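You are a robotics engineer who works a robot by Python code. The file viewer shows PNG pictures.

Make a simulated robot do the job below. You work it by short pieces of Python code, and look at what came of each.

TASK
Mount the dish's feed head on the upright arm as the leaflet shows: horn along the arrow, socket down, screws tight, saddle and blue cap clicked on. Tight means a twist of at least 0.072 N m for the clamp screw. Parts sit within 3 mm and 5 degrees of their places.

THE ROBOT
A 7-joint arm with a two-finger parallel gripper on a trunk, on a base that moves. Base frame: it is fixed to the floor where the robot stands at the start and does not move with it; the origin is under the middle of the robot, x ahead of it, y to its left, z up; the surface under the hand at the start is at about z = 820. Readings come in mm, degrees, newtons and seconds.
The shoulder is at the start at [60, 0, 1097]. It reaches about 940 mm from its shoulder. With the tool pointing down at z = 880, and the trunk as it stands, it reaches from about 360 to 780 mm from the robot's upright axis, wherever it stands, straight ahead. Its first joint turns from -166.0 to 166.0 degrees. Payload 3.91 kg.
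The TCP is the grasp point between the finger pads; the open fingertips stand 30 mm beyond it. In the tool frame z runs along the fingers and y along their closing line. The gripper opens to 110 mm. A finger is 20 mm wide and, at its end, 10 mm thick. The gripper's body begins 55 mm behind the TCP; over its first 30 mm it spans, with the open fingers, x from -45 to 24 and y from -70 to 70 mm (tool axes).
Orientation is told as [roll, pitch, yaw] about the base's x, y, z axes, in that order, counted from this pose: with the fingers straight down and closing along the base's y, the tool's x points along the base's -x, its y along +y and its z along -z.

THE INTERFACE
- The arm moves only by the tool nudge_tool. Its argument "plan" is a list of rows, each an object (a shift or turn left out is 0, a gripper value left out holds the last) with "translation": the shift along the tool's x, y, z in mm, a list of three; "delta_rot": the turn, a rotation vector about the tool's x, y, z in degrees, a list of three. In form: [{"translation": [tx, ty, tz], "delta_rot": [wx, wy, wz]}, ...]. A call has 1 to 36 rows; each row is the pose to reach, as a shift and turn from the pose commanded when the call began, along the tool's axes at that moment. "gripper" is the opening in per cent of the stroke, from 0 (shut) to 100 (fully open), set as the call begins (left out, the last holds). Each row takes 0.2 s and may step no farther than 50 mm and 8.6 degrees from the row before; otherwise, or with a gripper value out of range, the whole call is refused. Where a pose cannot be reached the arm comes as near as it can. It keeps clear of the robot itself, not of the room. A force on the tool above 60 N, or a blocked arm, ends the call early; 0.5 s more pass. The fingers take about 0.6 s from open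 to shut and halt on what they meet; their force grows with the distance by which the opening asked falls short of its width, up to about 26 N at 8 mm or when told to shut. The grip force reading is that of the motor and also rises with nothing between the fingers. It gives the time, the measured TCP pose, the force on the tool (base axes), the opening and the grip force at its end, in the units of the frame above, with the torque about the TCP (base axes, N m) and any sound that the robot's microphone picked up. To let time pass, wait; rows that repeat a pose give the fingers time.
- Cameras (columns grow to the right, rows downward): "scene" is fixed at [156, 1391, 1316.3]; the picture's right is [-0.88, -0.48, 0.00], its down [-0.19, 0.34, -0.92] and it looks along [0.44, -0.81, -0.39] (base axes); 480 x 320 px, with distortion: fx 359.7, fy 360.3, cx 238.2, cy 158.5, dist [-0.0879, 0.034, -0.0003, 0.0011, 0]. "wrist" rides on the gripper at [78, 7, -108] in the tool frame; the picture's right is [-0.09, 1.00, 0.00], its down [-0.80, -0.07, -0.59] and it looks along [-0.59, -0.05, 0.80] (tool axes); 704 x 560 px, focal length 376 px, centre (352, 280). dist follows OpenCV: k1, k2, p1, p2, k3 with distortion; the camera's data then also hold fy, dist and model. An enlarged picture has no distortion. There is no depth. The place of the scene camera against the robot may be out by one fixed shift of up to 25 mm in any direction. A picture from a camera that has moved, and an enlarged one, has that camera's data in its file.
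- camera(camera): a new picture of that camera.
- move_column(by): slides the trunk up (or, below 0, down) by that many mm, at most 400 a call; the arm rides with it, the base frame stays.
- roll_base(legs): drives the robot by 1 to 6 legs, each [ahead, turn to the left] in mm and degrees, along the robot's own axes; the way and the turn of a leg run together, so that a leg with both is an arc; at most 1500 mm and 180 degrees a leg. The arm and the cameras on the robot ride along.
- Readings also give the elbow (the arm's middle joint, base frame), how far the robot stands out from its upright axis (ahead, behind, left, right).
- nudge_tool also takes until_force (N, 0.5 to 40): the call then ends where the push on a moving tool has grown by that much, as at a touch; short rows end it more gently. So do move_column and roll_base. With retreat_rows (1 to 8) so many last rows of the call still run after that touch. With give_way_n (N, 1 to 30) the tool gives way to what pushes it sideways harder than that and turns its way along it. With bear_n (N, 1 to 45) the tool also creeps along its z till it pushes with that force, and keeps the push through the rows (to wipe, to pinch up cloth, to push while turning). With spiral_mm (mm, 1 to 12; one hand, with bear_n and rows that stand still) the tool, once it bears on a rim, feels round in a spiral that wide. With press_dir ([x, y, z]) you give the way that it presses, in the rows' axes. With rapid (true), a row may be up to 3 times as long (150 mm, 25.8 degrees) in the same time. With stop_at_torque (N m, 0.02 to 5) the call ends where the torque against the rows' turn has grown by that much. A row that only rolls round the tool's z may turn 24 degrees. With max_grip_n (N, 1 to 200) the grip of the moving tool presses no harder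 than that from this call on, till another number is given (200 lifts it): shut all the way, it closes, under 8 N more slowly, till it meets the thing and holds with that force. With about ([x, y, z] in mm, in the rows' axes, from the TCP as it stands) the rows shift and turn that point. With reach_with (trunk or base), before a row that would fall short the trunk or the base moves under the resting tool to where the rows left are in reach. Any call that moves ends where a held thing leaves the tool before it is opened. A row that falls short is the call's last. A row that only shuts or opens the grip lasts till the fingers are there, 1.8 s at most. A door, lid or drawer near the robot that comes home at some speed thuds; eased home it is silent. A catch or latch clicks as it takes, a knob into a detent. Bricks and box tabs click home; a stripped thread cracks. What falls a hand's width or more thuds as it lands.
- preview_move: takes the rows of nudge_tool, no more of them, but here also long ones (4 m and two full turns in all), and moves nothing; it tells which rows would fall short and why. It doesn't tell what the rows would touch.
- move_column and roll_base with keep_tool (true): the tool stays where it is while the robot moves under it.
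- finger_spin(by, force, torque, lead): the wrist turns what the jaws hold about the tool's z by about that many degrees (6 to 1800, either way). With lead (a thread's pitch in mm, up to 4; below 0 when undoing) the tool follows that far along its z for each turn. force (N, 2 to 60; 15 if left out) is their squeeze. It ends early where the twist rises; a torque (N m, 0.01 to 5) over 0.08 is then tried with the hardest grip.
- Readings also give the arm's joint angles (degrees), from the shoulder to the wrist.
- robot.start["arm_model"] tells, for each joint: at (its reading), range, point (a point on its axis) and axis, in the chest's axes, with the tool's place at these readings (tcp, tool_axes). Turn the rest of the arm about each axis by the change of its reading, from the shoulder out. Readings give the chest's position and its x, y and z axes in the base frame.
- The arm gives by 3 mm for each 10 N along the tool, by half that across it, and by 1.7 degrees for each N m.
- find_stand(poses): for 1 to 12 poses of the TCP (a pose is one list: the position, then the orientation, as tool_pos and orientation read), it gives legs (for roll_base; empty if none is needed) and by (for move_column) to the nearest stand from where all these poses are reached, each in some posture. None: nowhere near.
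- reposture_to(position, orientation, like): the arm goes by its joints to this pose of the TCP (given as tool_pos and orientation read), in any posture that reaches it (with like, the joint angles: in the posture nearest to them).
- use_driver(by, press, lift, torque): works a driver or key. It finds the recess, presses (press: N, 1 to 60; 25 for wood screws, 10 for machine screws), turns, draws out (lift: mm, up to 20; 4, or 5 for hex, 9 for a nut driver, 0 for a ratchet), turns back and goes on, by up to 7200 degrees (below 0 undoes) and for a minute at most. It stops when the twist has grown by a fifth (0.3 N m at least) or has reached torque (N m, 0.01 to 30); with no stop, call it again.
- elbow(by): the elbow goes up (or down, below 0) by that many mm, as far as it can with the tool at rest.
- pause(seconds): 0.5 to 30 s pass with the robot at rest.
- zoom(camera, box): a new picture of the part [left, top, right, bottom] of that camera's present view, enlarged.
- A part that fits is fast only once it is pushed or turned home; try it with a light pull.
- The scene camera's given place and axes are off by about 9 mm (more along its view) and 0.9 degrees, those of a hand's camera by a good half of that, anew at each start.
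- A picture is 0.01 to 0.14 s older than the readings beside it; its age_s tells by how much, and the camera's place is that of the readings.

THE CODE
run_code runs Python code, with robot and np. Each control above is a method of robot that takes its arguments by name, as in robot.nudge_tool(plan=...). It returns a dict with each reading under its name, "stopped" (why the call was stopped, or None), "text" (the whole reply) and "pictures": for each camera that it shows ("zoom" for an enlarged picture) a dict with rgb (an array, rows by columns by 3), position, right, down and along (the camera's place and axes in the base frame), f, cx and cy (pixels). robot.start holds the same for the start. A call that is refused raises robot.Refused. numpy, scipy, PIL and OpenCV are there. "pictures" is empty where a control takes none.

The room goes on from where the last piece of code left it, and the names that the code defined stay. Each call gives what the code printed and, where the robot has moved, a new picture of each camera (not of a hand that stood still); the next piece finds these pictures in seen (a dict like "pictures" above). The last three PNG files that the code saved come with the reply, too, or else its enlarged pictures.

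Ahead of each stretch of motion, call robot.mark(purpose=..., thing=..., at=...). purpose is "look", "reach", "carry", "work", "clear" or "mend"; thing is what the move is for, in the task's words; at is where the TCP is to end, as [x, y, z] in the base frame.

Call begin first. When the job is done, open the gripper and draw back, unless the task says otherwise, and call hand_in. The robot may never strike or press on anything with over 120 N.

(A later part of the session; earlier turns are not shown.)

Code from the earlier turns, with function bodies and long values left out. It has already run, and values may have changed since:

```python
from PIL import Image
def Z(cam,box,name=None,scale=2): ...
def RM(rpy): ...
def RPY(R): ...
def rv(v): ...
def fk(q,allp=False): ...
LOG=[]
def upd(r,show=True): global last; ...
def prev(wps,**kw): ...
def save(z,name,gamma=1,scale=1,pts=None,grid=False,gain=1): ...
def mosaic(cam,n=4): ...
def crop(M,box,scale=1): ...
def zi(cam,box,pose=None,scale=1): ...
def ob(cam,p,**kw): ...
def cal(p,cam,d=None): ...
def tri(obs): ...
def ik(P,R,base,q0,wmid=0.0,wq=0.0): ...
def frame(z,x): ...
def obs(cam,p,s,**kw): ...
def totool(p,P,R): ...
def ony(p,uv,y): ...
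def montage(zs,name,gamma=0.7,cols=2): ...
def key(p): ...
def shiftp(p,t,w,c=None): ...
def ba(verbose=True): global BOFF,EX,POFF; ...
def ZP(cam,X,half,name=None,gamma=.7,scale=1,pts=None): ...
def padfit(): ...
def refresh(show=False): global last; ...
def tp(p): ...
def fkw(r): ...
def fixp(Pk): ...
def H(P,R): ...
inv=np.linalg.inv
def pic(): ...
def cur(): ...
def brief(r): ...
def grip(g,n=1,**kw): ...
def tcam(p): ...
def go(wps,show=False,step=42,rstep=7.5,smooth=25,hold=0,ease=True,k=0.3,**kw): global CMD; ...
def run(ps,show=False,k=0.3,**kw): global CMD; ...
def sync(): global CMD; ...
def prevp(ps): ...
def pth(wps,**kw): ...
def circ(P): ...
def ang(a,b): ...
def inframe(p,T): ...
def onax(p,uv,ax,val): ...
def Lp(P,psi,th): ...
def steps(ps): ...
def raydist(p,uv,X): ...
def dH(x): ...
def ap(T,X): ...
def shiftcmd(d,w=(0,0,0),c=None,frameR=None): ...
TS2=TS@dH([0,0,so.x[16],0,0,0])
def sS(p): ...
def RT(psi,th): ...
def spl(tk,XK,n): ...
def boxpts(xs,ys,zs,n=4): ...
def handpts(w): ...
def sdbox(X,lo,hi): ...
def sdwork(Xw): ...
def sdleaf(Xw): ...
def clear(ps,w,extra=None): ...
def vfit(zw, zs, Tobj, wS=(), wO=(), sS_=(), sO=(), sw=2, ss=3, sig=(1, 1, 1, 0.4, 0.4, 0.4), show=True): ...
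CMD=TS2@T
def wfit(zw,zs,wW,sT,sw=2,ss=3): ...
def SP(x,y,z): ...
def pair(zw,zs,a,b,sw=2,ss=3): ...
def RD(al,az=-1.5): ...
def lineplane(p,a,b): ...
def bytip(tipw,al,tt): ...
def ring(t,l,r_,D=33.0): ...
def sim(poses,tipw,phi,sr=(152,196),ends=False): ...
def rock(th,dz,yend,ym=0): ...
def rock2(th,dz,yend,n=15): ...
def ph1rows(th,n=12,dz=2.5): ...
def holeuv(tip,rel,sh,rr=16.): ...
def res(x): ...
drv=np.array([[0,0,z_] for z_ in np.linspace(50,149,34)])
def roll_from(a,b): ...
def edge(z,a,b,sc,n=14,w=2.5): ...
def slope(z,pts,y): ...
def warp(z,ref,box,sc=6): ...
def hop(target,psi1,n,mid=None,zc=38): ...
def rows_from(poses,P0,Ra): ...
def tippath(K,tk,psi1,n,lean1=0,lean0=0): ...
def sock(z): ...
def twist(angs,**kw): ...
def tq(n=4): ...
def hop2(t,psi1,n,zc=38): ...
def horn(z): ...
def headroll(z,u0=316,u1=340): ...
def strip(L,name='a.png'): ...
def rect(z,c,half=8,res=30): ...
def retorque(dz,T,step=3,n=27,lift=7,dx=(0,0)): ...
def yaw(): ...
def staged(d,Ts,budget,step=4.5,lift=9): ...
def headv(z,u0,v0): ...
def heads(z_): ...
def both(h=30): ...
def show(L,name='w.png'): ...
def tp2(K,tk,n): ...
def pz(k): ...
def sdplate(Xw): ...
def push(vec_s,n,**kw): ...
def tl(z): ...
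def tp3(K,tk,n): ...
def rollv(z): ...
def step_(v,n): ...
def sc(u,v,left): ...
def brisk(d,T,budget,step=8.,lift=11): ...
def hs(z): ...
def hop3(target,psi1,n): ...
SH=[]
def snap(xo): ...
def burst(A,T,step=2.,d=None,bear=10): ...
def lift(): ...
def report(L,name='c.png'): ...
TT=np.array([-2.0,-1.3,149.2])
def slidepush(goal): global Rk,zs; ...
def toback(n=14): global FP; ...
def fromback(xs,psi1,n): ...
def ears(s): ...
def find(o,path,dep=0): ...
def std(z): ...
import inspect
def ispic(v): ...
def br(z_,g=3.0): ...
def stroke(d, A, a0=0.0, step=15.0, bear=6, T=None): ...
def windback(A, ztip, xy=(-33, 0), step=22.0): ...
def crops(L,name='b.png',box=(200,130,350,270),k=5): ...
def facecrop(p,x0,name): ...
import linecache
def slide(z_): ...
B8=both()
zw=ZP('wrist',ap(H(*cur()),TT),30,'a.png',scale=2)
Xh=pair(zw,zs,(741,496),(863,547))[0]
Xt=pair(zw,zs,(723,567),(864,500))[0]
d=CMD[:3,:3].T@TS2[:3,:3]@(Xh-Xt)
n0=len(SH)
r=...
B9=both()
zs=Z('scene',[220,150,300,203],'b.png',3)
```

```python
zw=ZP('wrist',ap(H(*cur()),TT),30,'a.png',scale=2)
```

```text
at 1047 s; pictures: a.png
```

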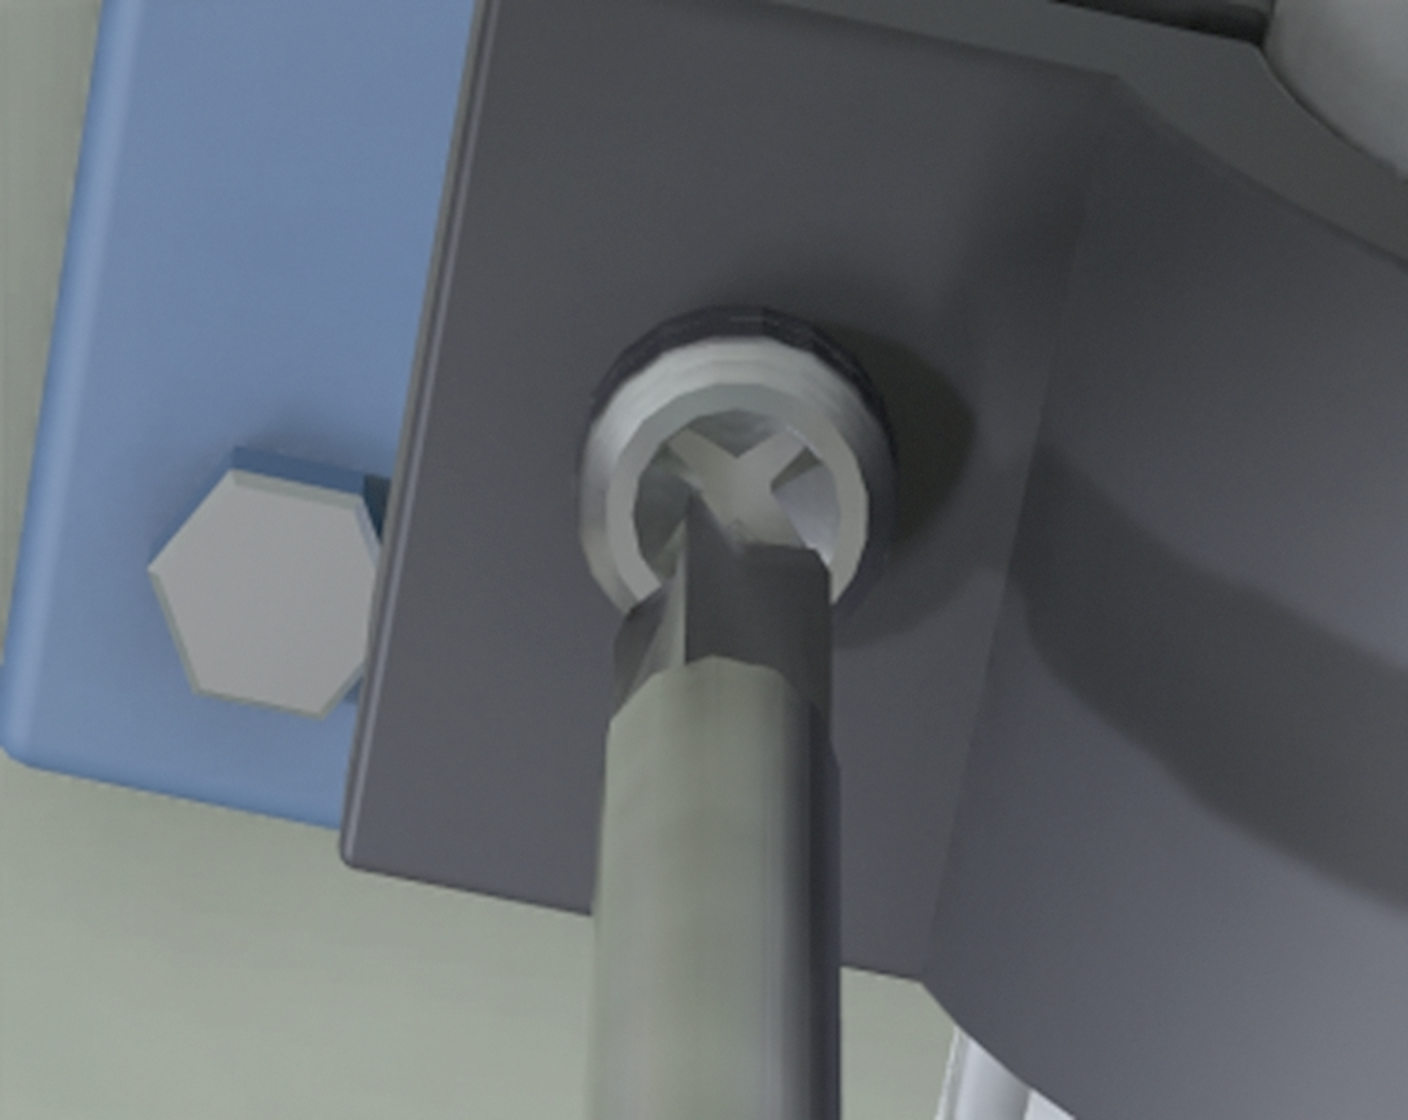

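```python
Xh=pair(zw,zs,(737,514),(863,549))[0];Xt=pair(zw,zs,(723,565),(862,519))[0];print(Xh,Xt)
d=CMD[:3,:3].T@TS2[:3,:3]@(Xh-Xt);print(d)
r=upd(robot.nudge_tool(plan=[dict(translation=[float(d[0]*u),float(d[1]*u),float(1.5*u)],delta_rot=[0,0,-22*u]) for u in (.3,.7,1)],about=[float(v) for v in TT]),False);sync()
n0=len(SH)
r=burst(96,.14,step=3.,d=[0,0,d[2]-1.5],bear=10);snap(33)
lift();B10=both();show([B8,B9,B10]);zs=Z('scene',[220,150,300,203],'b.png',3);print(headroll(zs,306,340),hs(zs),heads(zs),yaw())
zw=ZP('wrist',ap(H(*cur()),TT),30,'a.png',scale=1)
```

```text
[-33.16   0.17  11.61] [-33.25   0.05  15.33]
[0.12 0.07 3.72]
T 0.14 turned 20.9 1051.5 [0.5, -0.5, 0.2] [-0.13, 0.01, 0.0] stopped in row 13: t None q7 91.9
roll -5.12  slide 0.76 [-0.15  0.47] near 71.07 far 57.90 107.63624454647406
at 1053 s; pictures: scene, wrist, w.png, b.png, a.png
```

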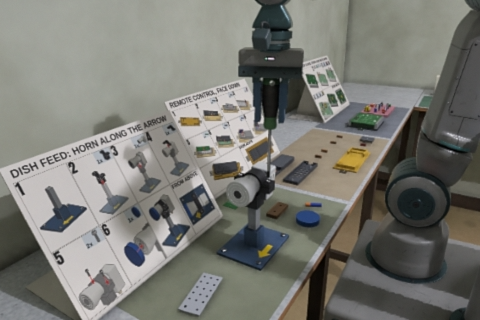

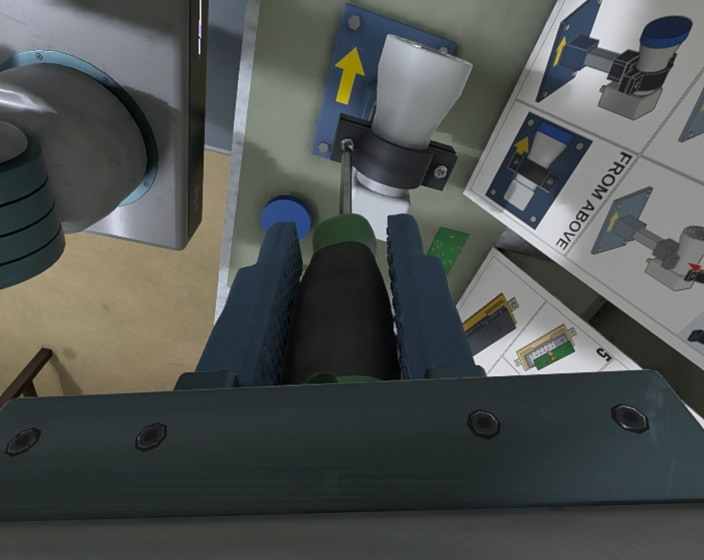

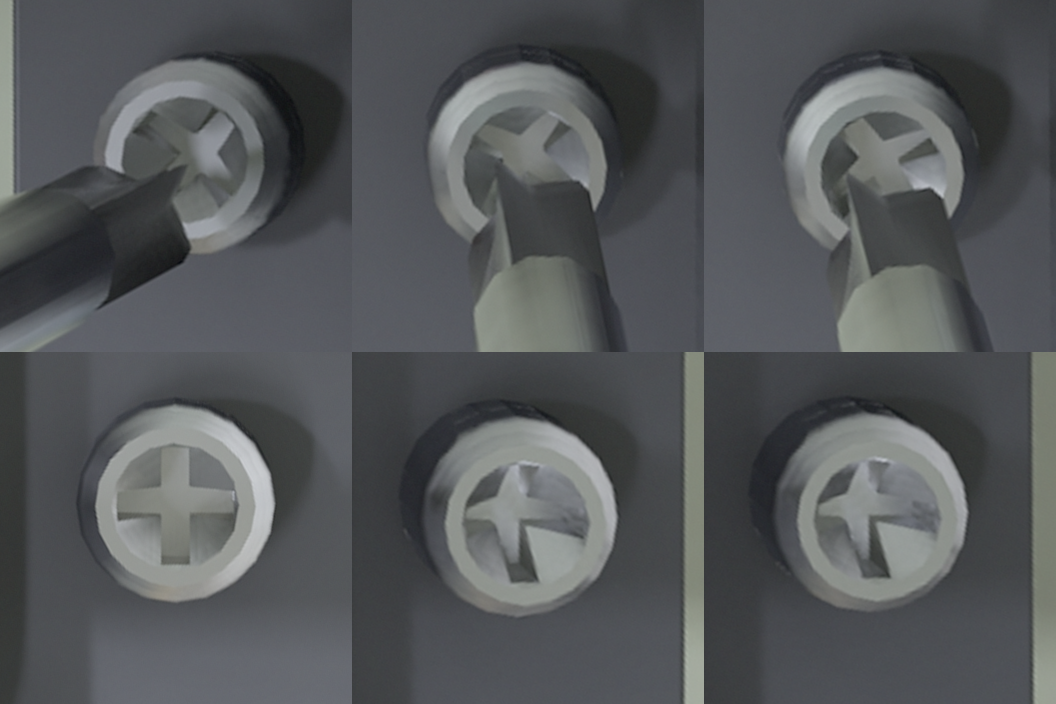

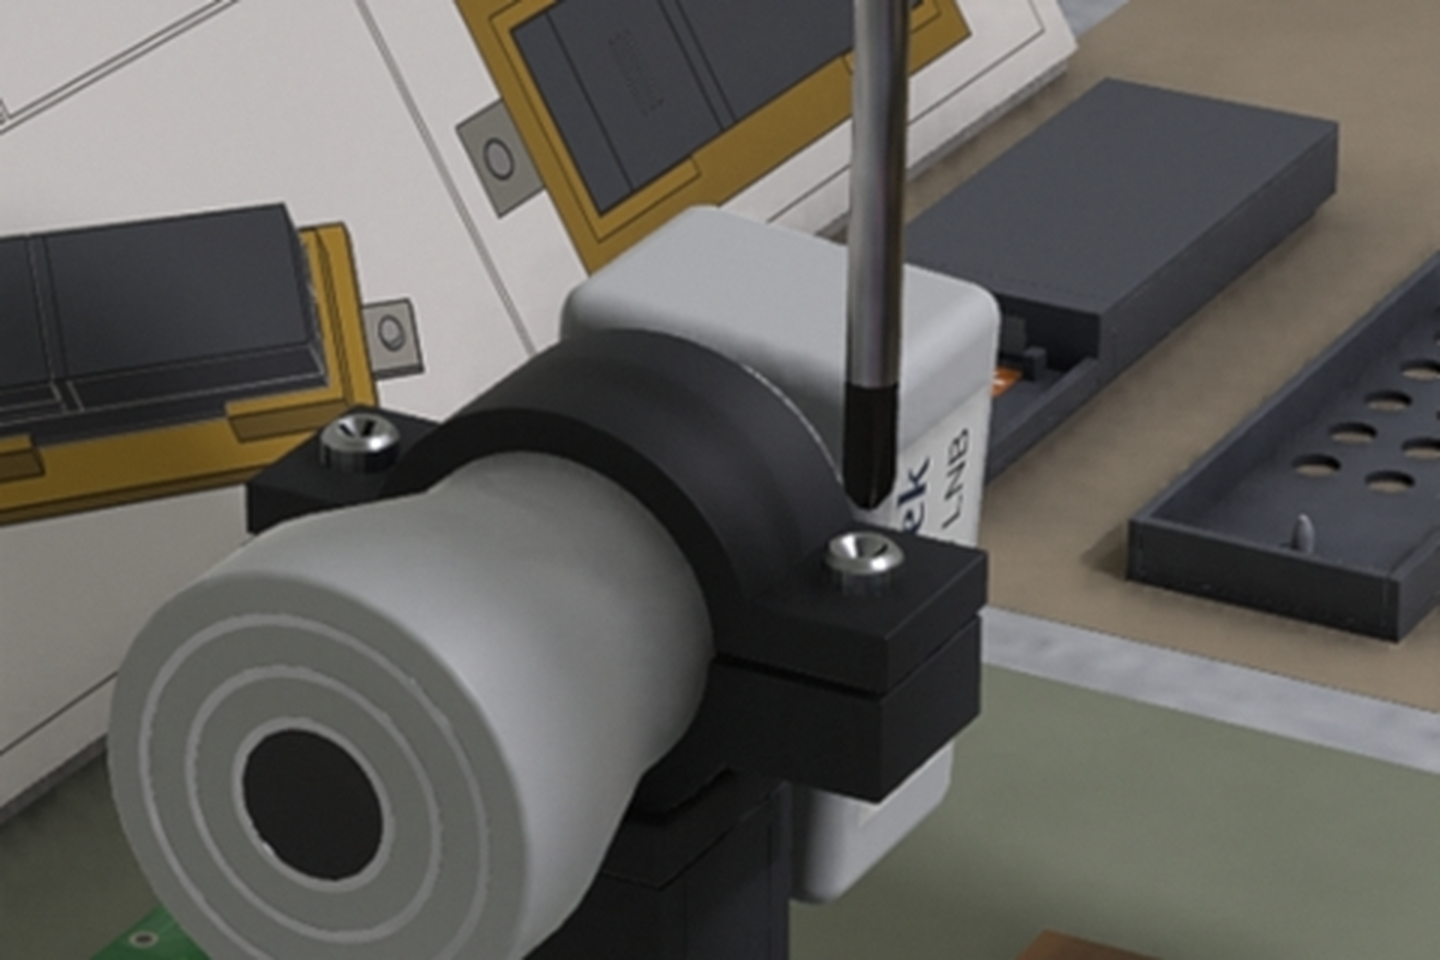

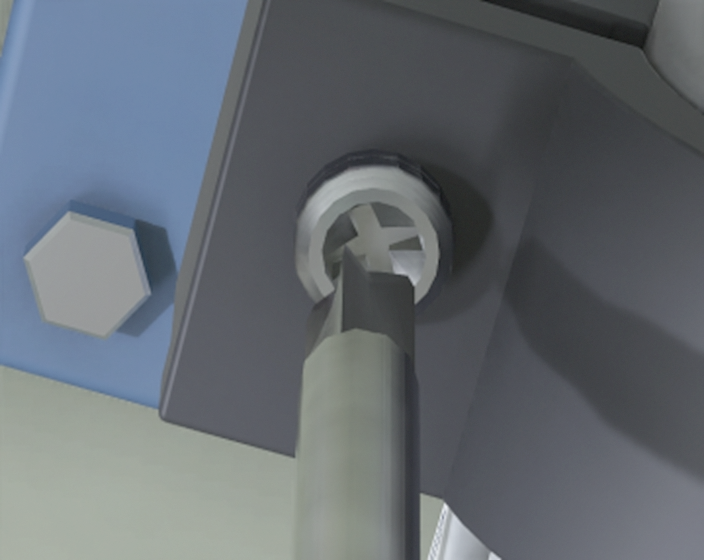

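```python
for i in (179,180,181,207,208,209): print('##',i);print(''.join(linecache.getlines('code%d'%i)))
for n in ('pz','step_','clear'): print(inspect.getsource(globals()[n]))
for i in list(range(120,124))+list(range(134,151)): l=LOG[i];print(i,l['t'],ap(inv(TS2),np.array(l['tool_pos'])).round(1),l['force'],l['joint angles'],l['chest position'][2])
```

```text
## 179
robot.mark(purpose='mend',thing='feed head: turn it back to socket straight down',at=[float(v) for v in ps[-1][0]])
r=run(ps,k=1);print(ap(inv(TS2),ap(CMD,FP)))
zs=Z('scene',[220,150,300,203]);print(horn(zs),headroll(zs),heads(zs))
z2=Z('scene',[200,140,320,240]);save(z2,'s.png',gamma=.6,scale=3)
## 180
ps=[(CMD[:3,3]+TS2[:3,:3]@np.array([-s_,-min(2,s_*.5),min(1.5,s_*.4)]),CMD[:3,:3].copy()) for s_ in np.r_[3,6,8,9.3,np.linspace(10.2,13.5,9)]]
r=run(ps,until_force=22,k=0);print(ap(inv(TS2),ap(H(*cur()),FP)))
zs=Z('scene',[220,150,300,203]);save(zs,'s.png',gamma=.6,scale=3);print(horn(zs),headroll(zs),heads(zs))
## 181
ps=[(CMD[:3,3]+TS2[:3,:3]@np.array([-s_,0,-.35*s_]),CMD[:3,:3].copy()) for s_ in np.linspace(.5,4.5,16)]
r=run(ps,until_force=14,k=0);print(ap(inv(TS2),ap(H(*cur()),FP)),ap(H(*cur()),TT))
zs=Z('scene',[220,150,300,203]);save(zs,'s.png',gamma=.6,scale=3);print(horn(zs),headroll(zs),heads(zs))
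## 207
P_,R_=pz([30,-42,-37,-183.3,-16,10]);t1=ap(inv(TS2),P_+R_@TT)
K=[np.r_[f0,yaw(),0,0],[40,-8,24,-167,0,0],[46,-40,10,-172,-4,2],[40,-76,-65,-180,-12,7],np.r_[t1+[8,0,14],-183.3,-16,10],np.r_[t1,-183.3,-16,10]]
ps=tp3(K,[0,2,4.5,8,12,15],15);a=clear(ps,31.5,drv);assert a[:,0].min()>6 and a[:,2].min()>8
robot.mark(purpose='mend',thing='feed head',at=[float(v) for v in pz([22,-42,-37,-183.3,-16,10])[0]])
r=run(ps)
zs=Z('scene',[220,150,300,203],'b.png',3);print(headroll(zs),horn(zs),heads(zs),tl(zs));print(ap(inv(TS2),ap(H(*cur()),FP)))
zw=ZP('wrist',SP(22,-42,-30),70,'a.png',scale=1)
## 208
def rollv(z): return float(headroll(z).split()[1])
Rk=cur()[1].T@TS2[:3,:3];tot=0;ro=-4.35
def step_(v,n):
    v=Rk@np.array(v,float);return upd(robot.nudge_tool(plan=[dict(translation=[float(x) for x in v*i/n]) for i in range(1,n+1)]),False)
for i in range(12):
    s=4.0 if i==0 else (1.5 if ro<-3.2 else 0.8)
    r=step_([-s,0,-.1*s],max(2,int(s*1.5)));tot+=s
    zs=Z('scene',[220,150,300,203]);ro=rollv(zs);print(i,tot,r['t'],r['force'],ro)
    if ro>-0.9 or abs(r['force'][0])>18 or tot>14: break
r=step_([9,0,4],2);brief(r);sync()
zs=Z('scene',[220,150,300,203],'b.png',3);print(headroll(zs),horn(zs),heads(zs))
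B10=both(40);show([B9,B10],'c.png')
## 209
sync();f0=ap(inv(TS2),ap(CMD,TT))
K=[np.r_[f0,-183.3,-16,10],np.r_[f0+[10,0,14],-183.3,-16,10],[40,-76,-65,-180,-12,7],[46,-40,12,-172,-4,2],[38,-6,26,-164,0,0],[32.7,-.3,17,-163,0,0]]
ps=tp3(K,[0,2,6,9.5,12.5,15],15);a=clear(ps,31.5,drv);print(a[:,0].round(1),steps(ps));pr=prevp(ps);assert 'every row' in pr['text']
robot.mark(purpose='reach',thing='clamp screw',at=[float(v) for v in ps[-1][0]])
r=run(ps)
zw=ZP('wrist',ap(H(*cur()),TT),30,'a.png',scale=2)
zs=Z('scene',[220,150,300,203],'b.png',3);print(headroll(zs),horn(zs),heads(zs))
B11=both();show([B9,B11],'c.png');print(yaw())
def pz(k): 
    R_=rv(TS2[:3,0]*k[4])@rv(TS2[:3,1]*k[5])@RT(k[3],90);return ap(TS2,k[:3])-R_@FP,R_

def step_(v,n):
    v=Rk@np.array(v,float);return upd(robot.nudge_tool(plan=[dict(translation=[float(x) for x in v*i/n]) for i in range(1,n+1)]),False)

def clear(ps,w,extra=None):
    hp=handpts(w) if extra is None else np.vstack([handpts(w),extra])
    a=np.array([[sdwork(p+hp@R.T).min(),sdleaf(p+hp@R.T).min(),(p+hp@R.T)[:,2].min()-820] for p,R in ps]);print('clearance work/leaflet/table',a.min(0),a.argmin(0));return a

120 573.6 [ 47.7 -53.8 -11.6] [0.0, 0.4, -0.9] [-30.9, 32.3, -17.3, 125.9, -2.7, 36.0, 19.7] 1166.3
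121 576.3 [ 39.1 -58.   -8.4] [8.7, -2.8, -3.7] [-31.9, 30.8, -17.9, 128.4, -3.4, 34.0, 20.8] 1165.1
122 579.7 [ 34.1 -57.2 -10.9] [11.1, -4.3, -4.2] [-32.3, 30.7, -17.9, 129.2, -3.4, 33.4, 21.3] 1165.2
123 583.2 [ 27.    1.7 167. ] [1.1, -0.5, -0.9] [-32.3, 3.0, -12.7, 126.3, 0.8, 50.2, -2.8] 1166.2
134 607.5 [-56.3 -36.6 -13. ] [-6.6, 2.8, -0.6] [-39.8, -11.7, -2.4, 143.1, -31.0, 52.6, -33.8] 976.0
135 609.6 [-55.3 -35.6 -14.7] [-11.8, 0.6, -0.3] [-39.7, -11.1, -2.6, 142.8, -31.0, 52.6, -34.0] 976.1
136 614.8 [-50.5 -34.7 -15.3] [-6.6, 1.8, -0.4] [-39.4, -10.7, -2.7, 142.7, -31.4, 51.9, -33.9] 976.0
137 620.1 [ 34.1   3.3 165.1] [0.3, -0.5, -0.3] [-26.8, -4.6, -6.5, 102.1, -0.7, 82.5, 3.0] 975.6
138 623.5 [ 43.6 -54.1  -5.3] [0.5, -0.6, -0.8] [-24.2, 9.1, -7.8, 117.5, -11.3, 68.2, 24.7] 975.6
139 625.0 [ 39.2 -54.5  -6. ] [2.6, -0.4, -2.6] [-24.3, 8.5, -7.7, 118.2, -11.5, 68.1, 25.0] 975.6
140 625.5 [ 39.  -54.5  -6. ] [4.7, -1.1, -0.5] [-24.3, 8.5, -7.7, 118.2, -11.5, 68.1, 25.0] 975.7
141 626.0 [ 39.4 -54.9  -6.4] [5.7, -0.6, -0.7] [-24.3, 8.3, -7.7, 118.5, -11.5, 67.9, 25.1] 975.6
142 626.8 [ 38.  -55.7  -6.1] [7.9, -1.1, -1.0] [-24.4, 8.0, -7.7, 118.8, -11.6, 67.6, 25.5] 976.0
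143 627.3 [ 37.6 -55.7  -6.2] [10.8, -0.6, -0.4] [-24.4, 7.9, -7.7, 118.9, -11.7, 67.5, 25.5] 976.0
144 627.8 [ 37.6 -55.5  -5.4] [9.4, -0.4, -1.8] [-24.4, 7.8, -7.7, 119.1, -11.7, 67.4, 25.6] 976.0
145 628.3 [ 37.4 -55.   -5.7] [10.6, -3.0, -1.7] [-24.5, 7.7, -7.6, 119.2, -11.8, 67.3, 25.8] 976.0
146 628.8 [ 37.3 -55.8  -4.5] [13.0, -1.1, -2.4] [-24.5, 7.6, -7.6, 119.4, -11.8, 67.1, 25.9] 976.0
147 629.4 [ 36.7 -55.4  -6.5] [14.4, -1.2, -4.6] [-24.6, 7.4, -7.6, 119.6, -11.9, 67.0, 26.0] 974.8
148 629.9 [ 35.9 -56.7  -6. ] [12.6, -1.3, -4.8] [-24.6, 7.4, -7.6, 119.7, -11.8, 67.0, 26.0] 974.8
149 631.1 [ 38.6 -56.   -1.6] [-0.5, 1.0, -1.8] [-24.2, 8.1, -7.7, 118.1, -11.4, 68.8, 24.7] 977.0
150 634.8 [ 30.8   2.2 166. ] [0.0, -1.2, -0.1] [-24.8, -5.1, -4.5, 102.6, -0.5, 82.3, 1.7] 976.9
at 1053 s; pictures: none, as the robot has not moved
```

```python
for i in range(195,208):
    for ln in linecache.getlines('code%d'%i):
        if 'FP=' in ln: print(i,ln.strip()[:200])
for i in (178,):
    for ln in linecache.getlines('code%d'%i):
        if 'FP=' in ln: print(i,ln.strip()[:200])
l=LOG[138];R_=pz([0,0,0,-183.3,-16,10])[1];print(R_.T@(SP(30,-42,-37)-np.array(l['tool_pos'])))
```

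```text
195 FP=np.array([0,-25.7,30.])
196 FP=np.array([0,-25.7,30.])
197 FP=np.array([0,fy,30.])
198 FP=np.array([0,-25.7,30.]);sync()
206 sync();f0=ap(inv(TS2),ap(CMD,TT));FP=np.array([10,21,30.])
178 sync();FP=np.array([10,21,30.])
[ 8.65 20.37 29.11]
at 1053 s; pictures: none, as the robot has not moved
```

```python
sync();f0=ap(inv(TS2),ap(CMD,TT));p0=yaw()%360;FP=np.array([10,21.7,30.])
P_,R_=pz([31,-41,-37,176.7,-16,10]);t1=ap(inv(TS2),P_+R_@TT);print(t1,ap(TS2,t1))
K=[np.r_[f0,p0,0,0],[-31,-5,34,p0+6,0,0],[5,-24,43,p0+24,0,0],[46,-42,18,p0+45,-4,2],[40,-76,-65,171,-12,7],np.r_[t1+[8,0,14],176.7,-16,10],np.r_[t1,176.7,-16,10]]
ps=tp3(K,[0,2,4.5,7.5,11.5,15.5,18],18);a=clear(ps,33,drv);print(a[:,0].round(1),steps(ps));pr=prevp(ps)
assert a[:,0].min()>6 and a[:,2].min()>8 and 'every row' in pr['text'] and steps(ps)[1]<8.6
robot.mark(purpose='mend',thing='feed head',at=[float(v) for v in pz([23,-41,-37,176.7,-16,10])[0]])
r=run(ps)
zs=Z('scene',[220,150,300,203],'b.png',3);print(headroll(zs,306,340),hs(zs),heads(zs));print(ap(inv(TS2),ap(H(*cur()),FP)))
zw=ZP('wrist',SP(22,-42,-30),70,'a.png',scale=1)
```

```text
[  22.11  -96.04 -145.5 ] [490.48 676.15 833.17]
clearance work/leaflet/table [  8.15 103.19  13.33] [17 14 17]
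[13.  16.4 18.3 17.5 16.2 12.  20.8 22.5 21.2 19.8 21.4 23.2 21.3 18.8 13.2 10.5 10.4  8.2] (np.float64(24.873571601286027), np.float64(8.055801526885416))
18 every row is in reach
t 1056.6 pos [517.98 716.35 973.49] ori [  1.84 -16.2  -93.14] F [0.3, 0.3, -0.7] T [0.04, 0.0, 0.03] w 32.8 g 26.1 stop None {}
  q [-6.4, 9.9, 11.9, 116.5, -14.3, 69.8, 28.1] elbow [267.9, 681.9, 1344.3] chest z 977.1
roll -5.13  slide 0.75 [-0.15  0.47] near 71.07 far 57.91
[ 32.23 -41.18 -37.92]
at 1057 s; pictures: scene, wrist, b.png, a.png
```

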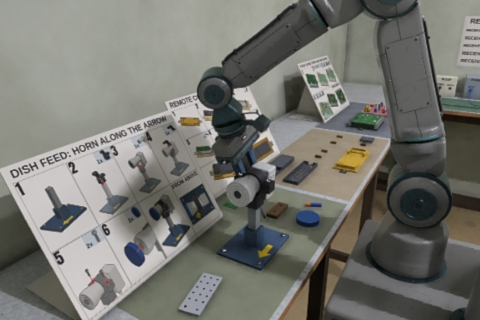

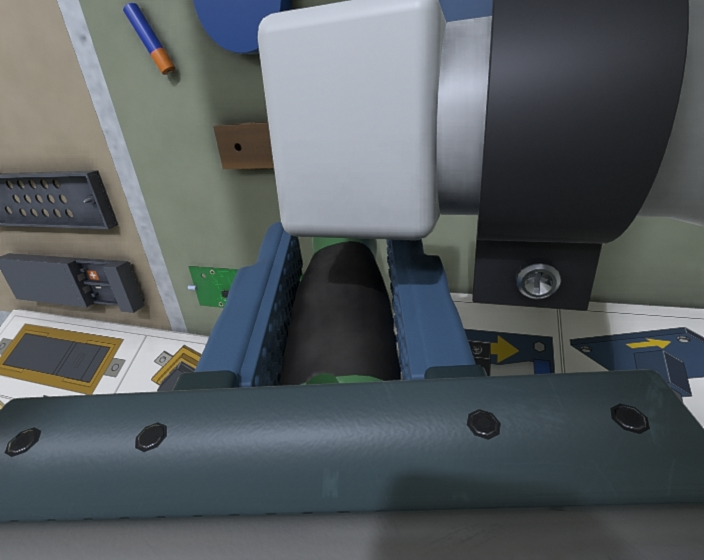

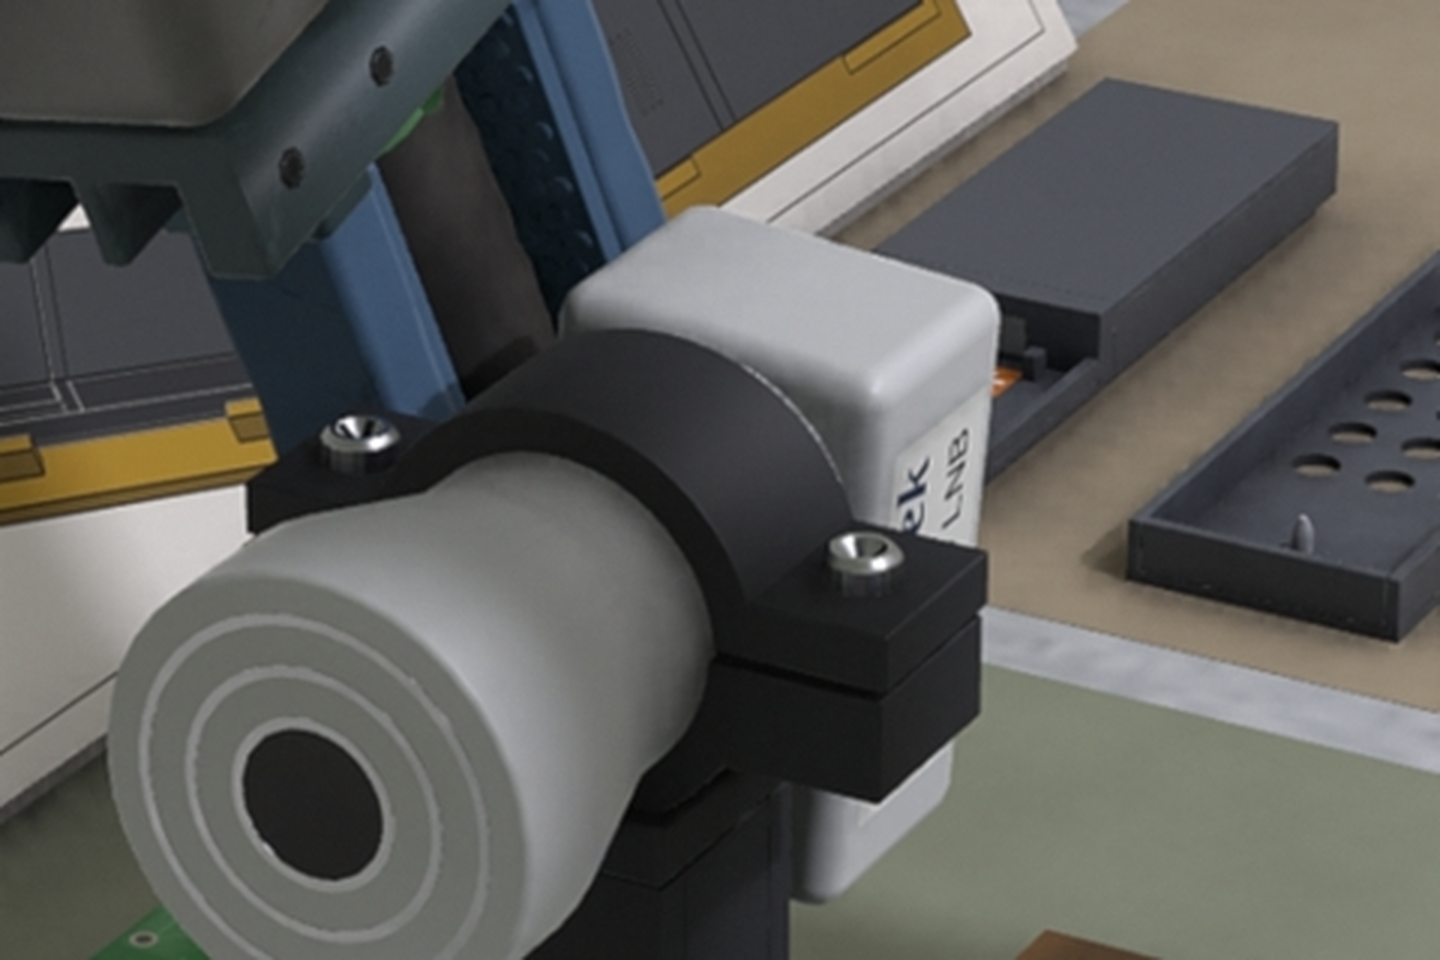

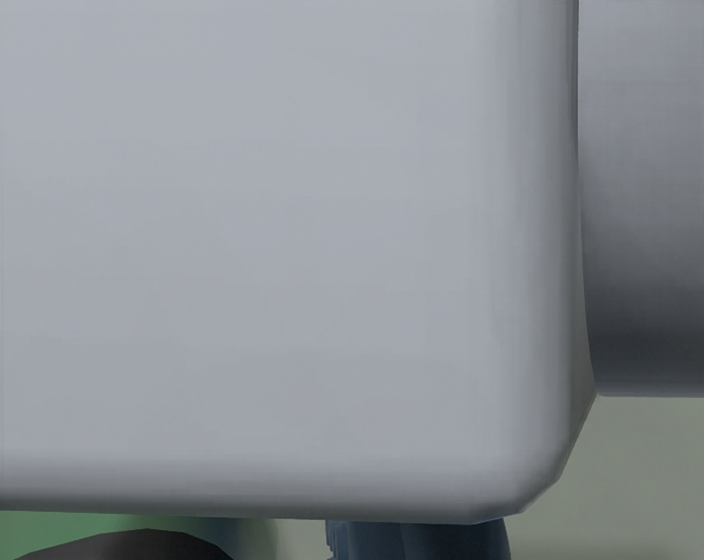

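```python
Rk=cur()[1].T@TS2[:3,:3];tot=0;FC=[ZP('wrist',SP(33,0,12),58)]
def ro_(z_): return float(headroll(z_,306,342).split()[1])
Fx=0
for i in range(14):
    s=5.5 if i==0 else (1.4 if Fx<9 else 0.7)
    r=step_([-s,0,-.1*s],max(2,int(s*1.3)));tot+=s;Fx=r['force'][0]
    zs=Z('scene',[220,150,300,203]);ro=ro_(zs);print(i,round(tot,1),r['t'],r['force'],headroll(zs,306,342),hs(zs),heads(zs),r.get('heard'))
    if ro>-3.0 or Fx>24 or tot>15: break
FC.append(ZP('wrist',SP(33,0,12),58))
r=step_([8,0,3],3);brief(r);sync()
zs=Z('scene',[220,150,300,203],'b.png',3);print(headroll(zs,306,342),hs(zs),heads(zs));FC.append(ZP('wrist',SP(33,0,12),58))
Image.fromarray(np.hstack([rect(p,[33,0,12],res=22) for p in FC])).save('c.png')
```

```text
0 5.5 1058.3 [0.7, -1.0, -0.3] roll -5.15  slide 0.75 [-0.13  0.45] near 71.07 far 57.92 None
1 6.9 1058.8 [0.8, -0.9, -1.8] roll -5.10  slide 0.75 [-0.16  0.46] near 71.07 far 57.91 None
2 8.3 1059.4 [2.5, 0.4, -1.9] roll -4.97  slide 0.70 [-0.22  0.63] near 71.08 far 57.94 None
3 9.7 1060.1 [6.9, -1.2, -3.0] roll -4.71  slide 0.62 [-0.22  0.69] near 71.08 far 57.92 None
4 11.1 1060.6 [9.8, -0.8, -0.5] roll -4.55  slide 0.63 [-0.15  0.65] near 71.07 far 57.92 None
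5 11.8 1061.2 [10.4, -2.4, -1.6] roll -4.19  slide 0.44 [0.13 0.51] near 71.08 far 57.92 None
6 12.5 1061.8 [10.4, -2.6, -3.3] roll -3.83  slide 0.27 [0.3  0.48] near 71.08 far 57.92 None
7 13.2 1062.3 [9.3, -2.1, -4.3] roll -3.64  slide 0.23 [0.27 0.62] near 71.08 far 57.92 None
8 13.9 1062.8 [11.1, -2.3, -4.9] roll -3.51  slide 0.17 [0.37 0.6 ] near 71.08 far 57.92 None
9 14.6 1063.3 [13.5, -3.4, -2.1] roll -3.30  slide 0.04 [0.49 0.54] near 71.07 far 57.92 None
10 15.3 1063.8 [16.5, -0.9, -1.6] roll -3.04  slide -0.05 [0.61 0.55] near 71.08 far 57.92 None
t 1064.8 pos [509.88 716.4  976.03] ori [  1.73 -15.98 -93.01] F [-0.9, 0.7, 0.2] T [0.05, 0.01, 0.0] w 32.8 g 25.7 stop None {}
roll -2.91  slide 0.32 [0.51 0.44] near 71.05 far 57.89
at 1065 s; pictures: scene, wrist, b.png, c.png
```

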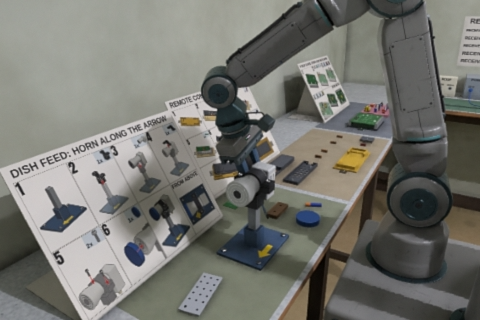

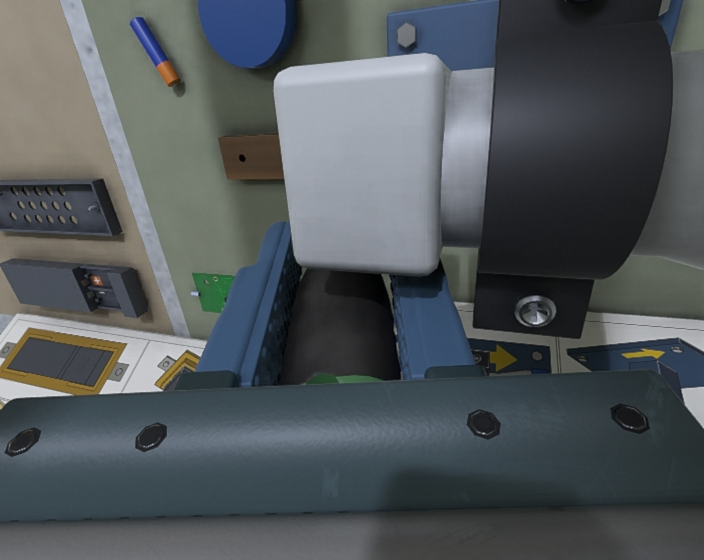

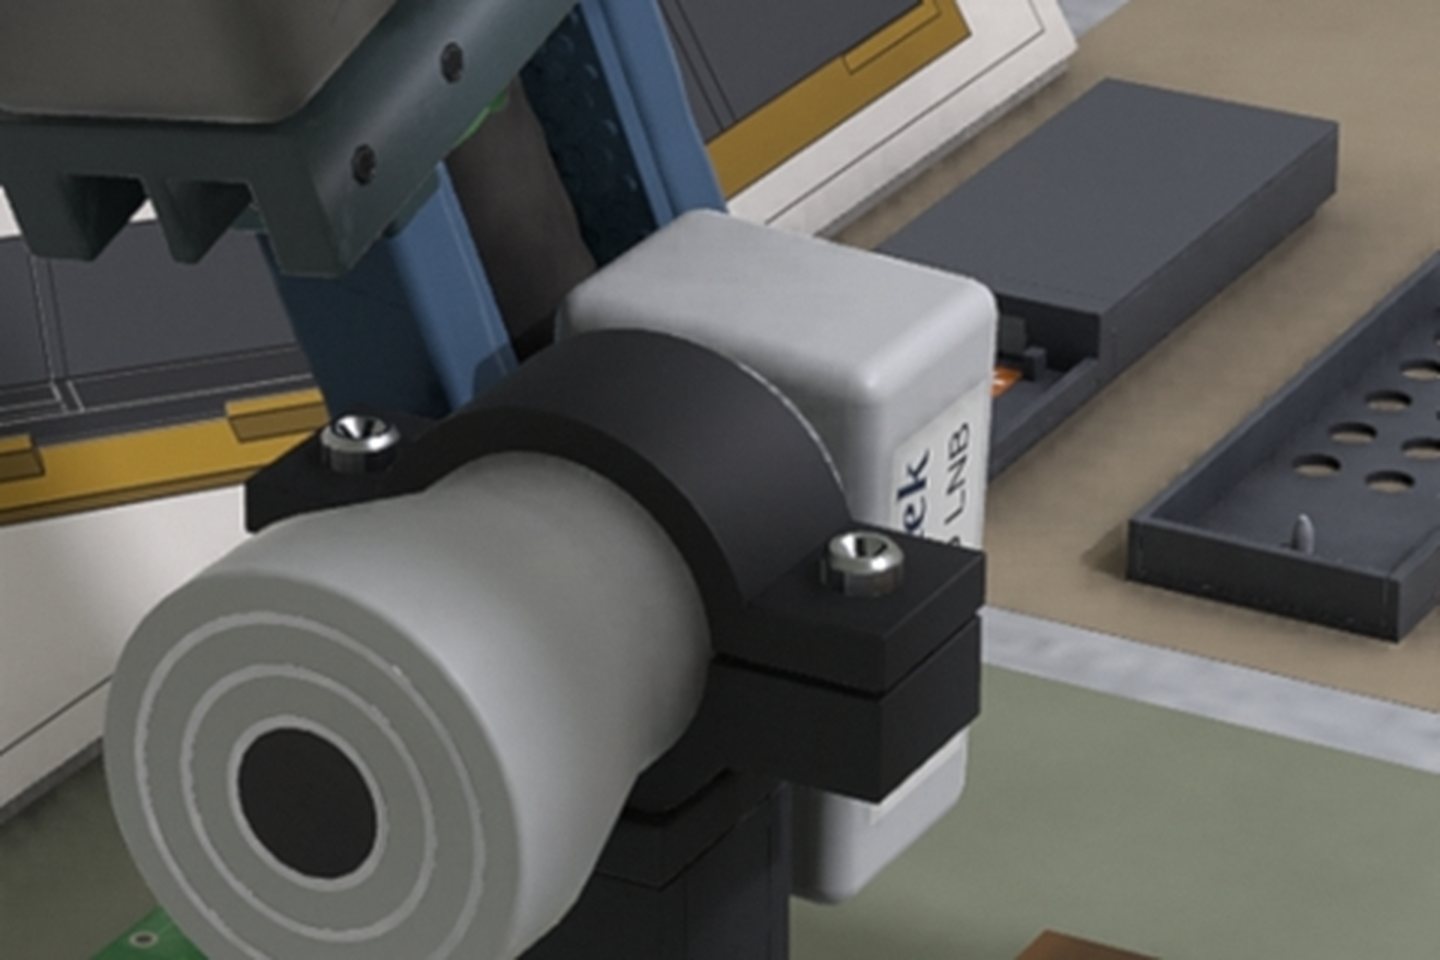

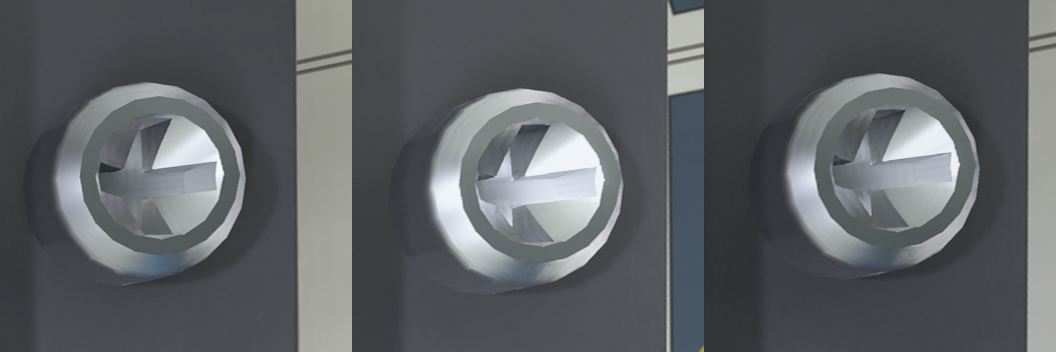

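```python
for i in range(3):
    r=upd(robot.pause(seconds=5),False);zs=Z('scene',[220,150,300,203]);print(r['t'],headroll(zs,306,342),hs(zs),heads(zs),r.get('heard'))
FC.append(ZP('wrist',SP(33,0,12),58))
Image.fromarray(np.hstack([rect(p,[33,0,12],res=26) for p in FC])).save('c.png')
```

```text
1069.8 roll -3.78  slide 0.55 [-0.17  0.48] near 71.07 far 57.88 None
1075.2 roll -3.79  slide 0.48 [-0.08  0.34] near 71.06 far 57.87 None
1080.5 roll -3.77  slide 0.15 [-0.14 -0.14] near 71.08 far 57.89 None
at 1081 s; pictures: scene, wrist, c.png
```

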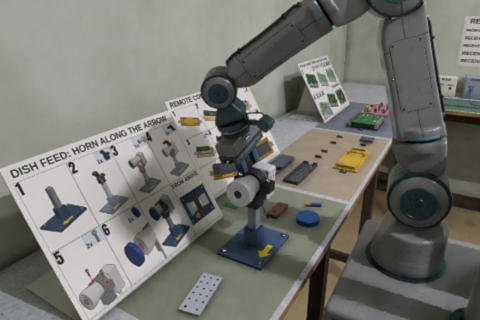

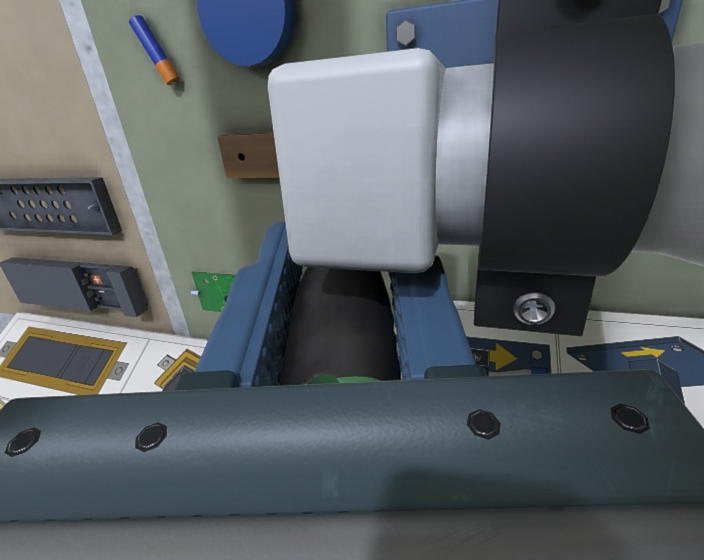

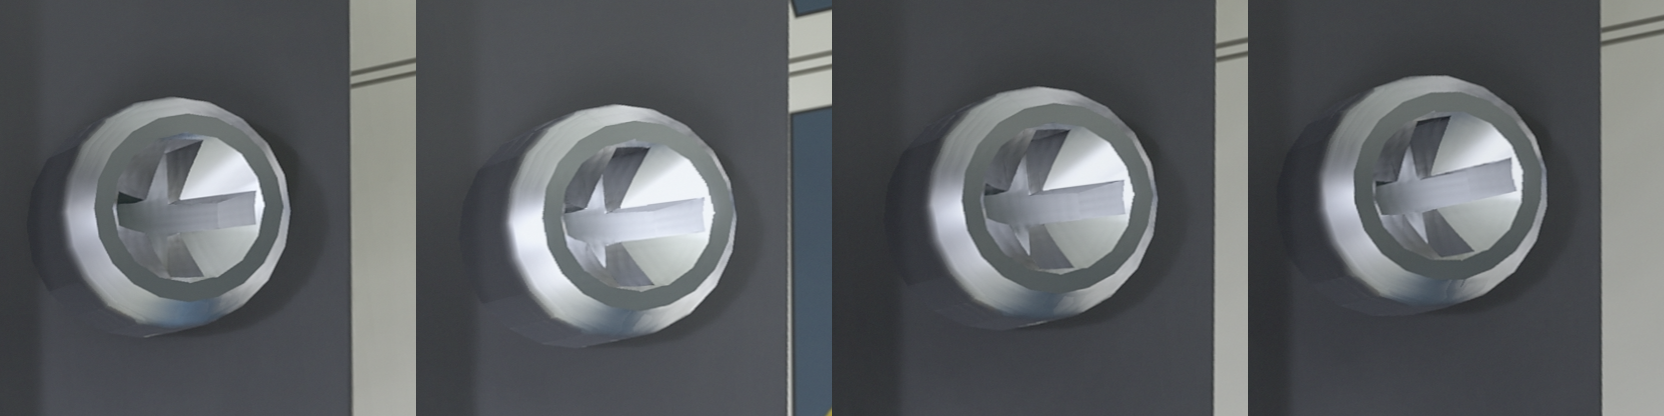

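```python
for l in LOG[-4:]: print(l['t'],l['force'],l.get('mean force'),l['ft_torque'],ap(inv(TS2),np.array(l['tool_pos'])))
print(ap(inv(TS2),ap(H(*cur()),FP)))
z=Z('wrist',[400,40,540,260],'a.png',1)
z=Z('scene',[222,178,254,206],'b.png',3)
```

```text
1064.8 [-0.9, 0.7, 0.2] None [0.05, 0.01, 0.0] [ 38.59 -54.68  -3.57]
1069.8 [2.4, 0.4, -1.4] [2.07, -0.34, -2.31] [-0.01, 0.09, -0.03] [ 39.11 -54.95  -3.97]
1075.2 [4.0, -1.3, -5.5] [2.6, -0.49, -2.48] [-0.07, -0.39, -0.05] [ 39.86 -55.91  -2.37]
1080.5 [0.6, -0.5, -1.4] [1.92, -0.43, -2.06] [0.02, 0.01, -0.01] [ 38.86 -54.17  -1.97]
[ 24.24 -40.71 -35.94]
at 1084 s; pictures: a.png, b.png
```

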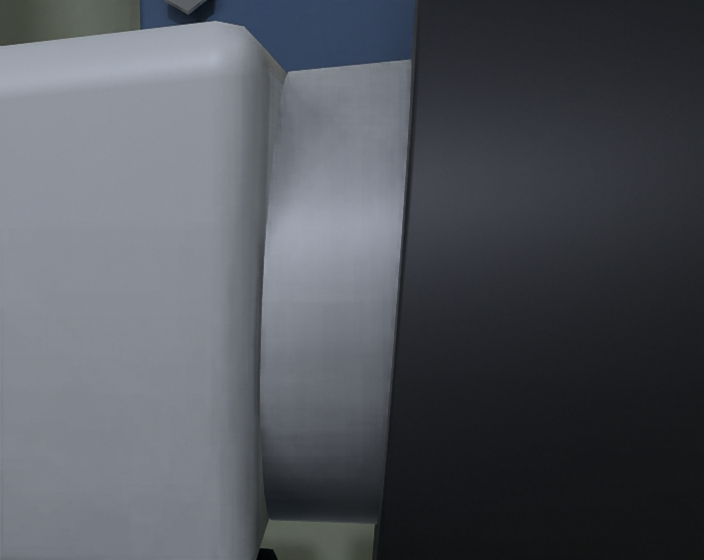

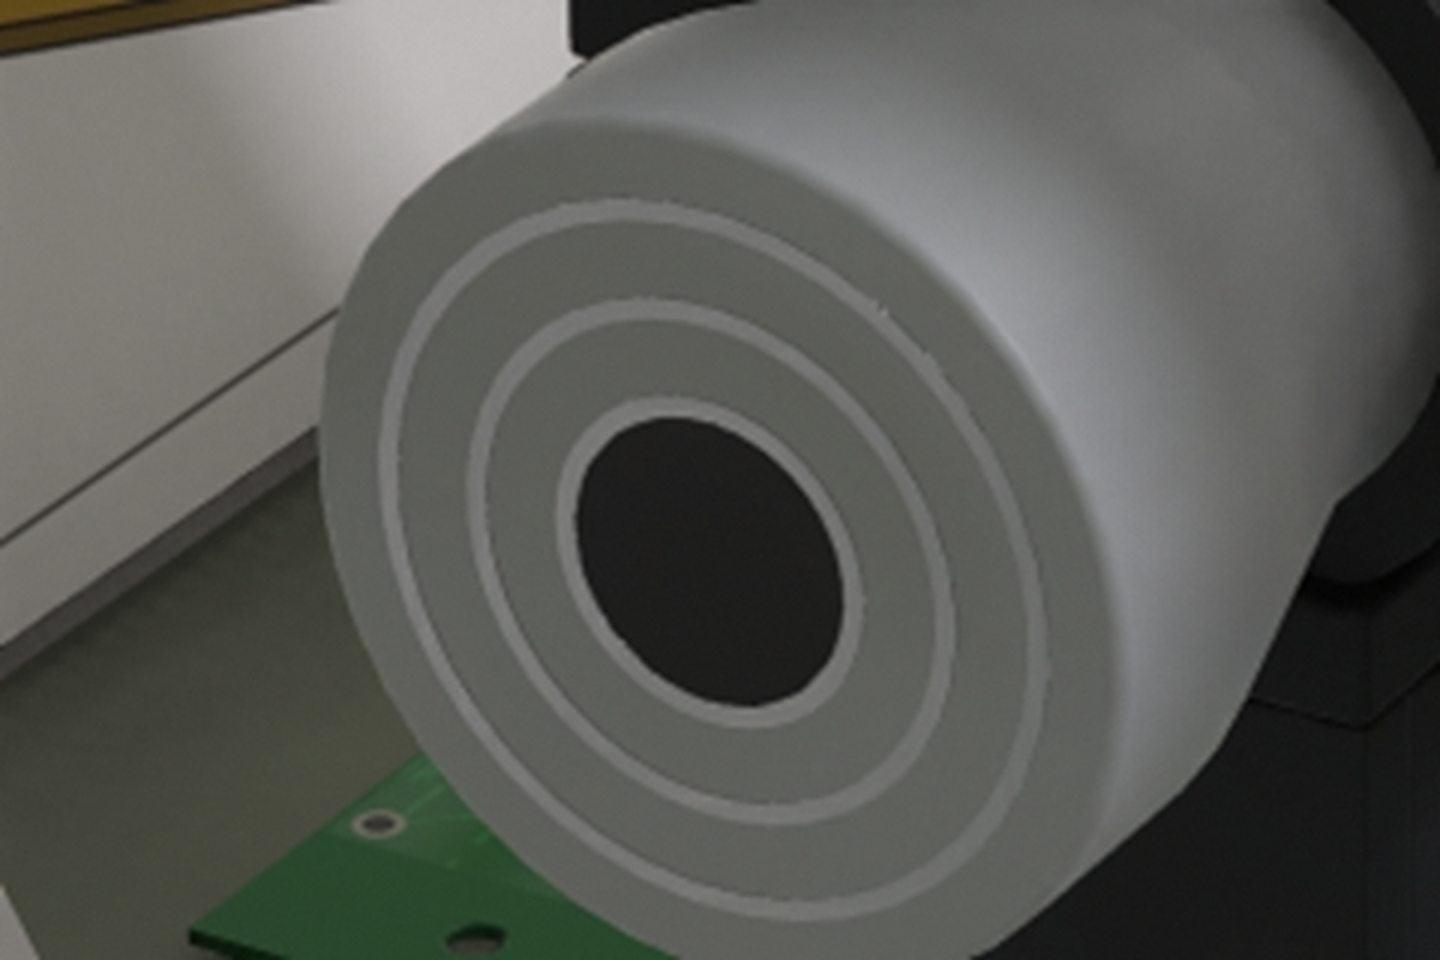

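```python
robot.mark(purpose='mend',thing='feed head',at=[float(v) for v in pz([21,-41,-37,176.7,-16,10])[0]])
Rk=cur()[1].T@TS2[:3,:3];tot=0;FC=[FC[0],ZP('wrist',SP(33,0,12),58)];ro=-3.8
for i in range(10):
    s=6.0 if i==0 else (1.5 if ro<-1.8 else 0.7)
    r=step_([-s,0,-.2*s],max(1,int(s*.7)));tot+=s;Fx=r['force'][0]
    zs=Z('scene',[220,150,300,203]);ro=ro_(zs);print(i,round(tot,1),r['t'],r['force'],headroll(zs,306,342),hs(zs),heads(zs),r.get('heard'))
    if ro>-0.5 or Fx>26 or tot>17: break
r=step_([tot+6,0,4],3);brief(r);sync()
zs=Z('scene',[220,150,300,203]);print(headroll(zs,306,342),hs(zs),heads(zs));FC.append(ZP('wrist',SP(33,0,12),58))
for i in range(3):
    r=upd(robot.pause(seconds=2),False);zs=Z('scene',[220,150,300,203]);print(r['t'],r['mean force'],headroll(zs,306,342),hs(zs),heads(zs),r.get('heard'));FC.append(ZP('wrist',SP(33,0,12),58))
Image.fromarray(np.hstack([rect(p,[33,0,12],half=7,res=20) for p in FC])).save('c.png');save(zs,'b.png',gamma=.7,scale=3)
```

```text
0 6.0 1085.1 [12.6, -3.0, 1.8] roll -3.54  slide -0.53 [ 0.11 -0.58] near 71.09 far 57.88 None
1 7.5 1085.5 [15.1, -0.6, 1.4] roll -3.31  slide -0.76 [ 0.39 -0.77] near 71.09 far 57.89 None
2 9.0 1085.9 [15.8, -3.4, 0.3] roll -2.96  slide -1.03 [ 0.61 -0.72] near 71.09 far 57.88 None
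3 10.5 1086.3 [18.2, -1.1, 0.5] roll -2.61  slide -1.24 [ 0.73 -0.73] near 71.09 far 57.89 None
4 12.0 1086.7 [21.4, -1.5, 0.3] roll -2.15  slide -1.42 [ 0.87 -0.62] near 71.09 far 57.89 None
5 13.5 1087.1 [25.4, -3.5, -0.7] roll -1.51  slide -1.57 [ 0.95 -0.55] near 71.09 far 57.88 None
6 14.2 1087.4 [23.5, -3.4, 0.6] roll -1.04  slide -1.81 [ 1.07 -0.54] near 71.09 far 57.89 None
7 14.9 1087.9 [22.5, -2.7, -3.0] roll 0.85  slide -2.47 [ 1.72 -0.47] near 71.07 far 57.89 None
t 1089.1 pos [516.54 715.95 979.96] ori [  1.67 -16.11 -93.  ] F [0.1, 0.1, -0.9] T [-0.02, 0.01, -0.02] w 33.0 g 25.8 stop None {}
roll 3.09  slide -1.42 [ 1.23 -0.34] near 70.96 far 57.86
1091.1 [0.1, -0.06, -0.88] roll 3.09  slide -1.42 [ 1.23 -0.34] near 70.96 far 57.86 None
1093.1 [-0.03, 0.08, -0.81] roll 3.10  slide -1.43 [ 1.23 -0.34] near 70.95 far 57.86 None
1095.1 [0.11, -0.06, -0.78] roll 3.11  slide -1.43 [ 1.23 -0.34] near 70.97 far 57.85 None
at 1095 s; pictures: scene, wrist, c.png, b.png
```

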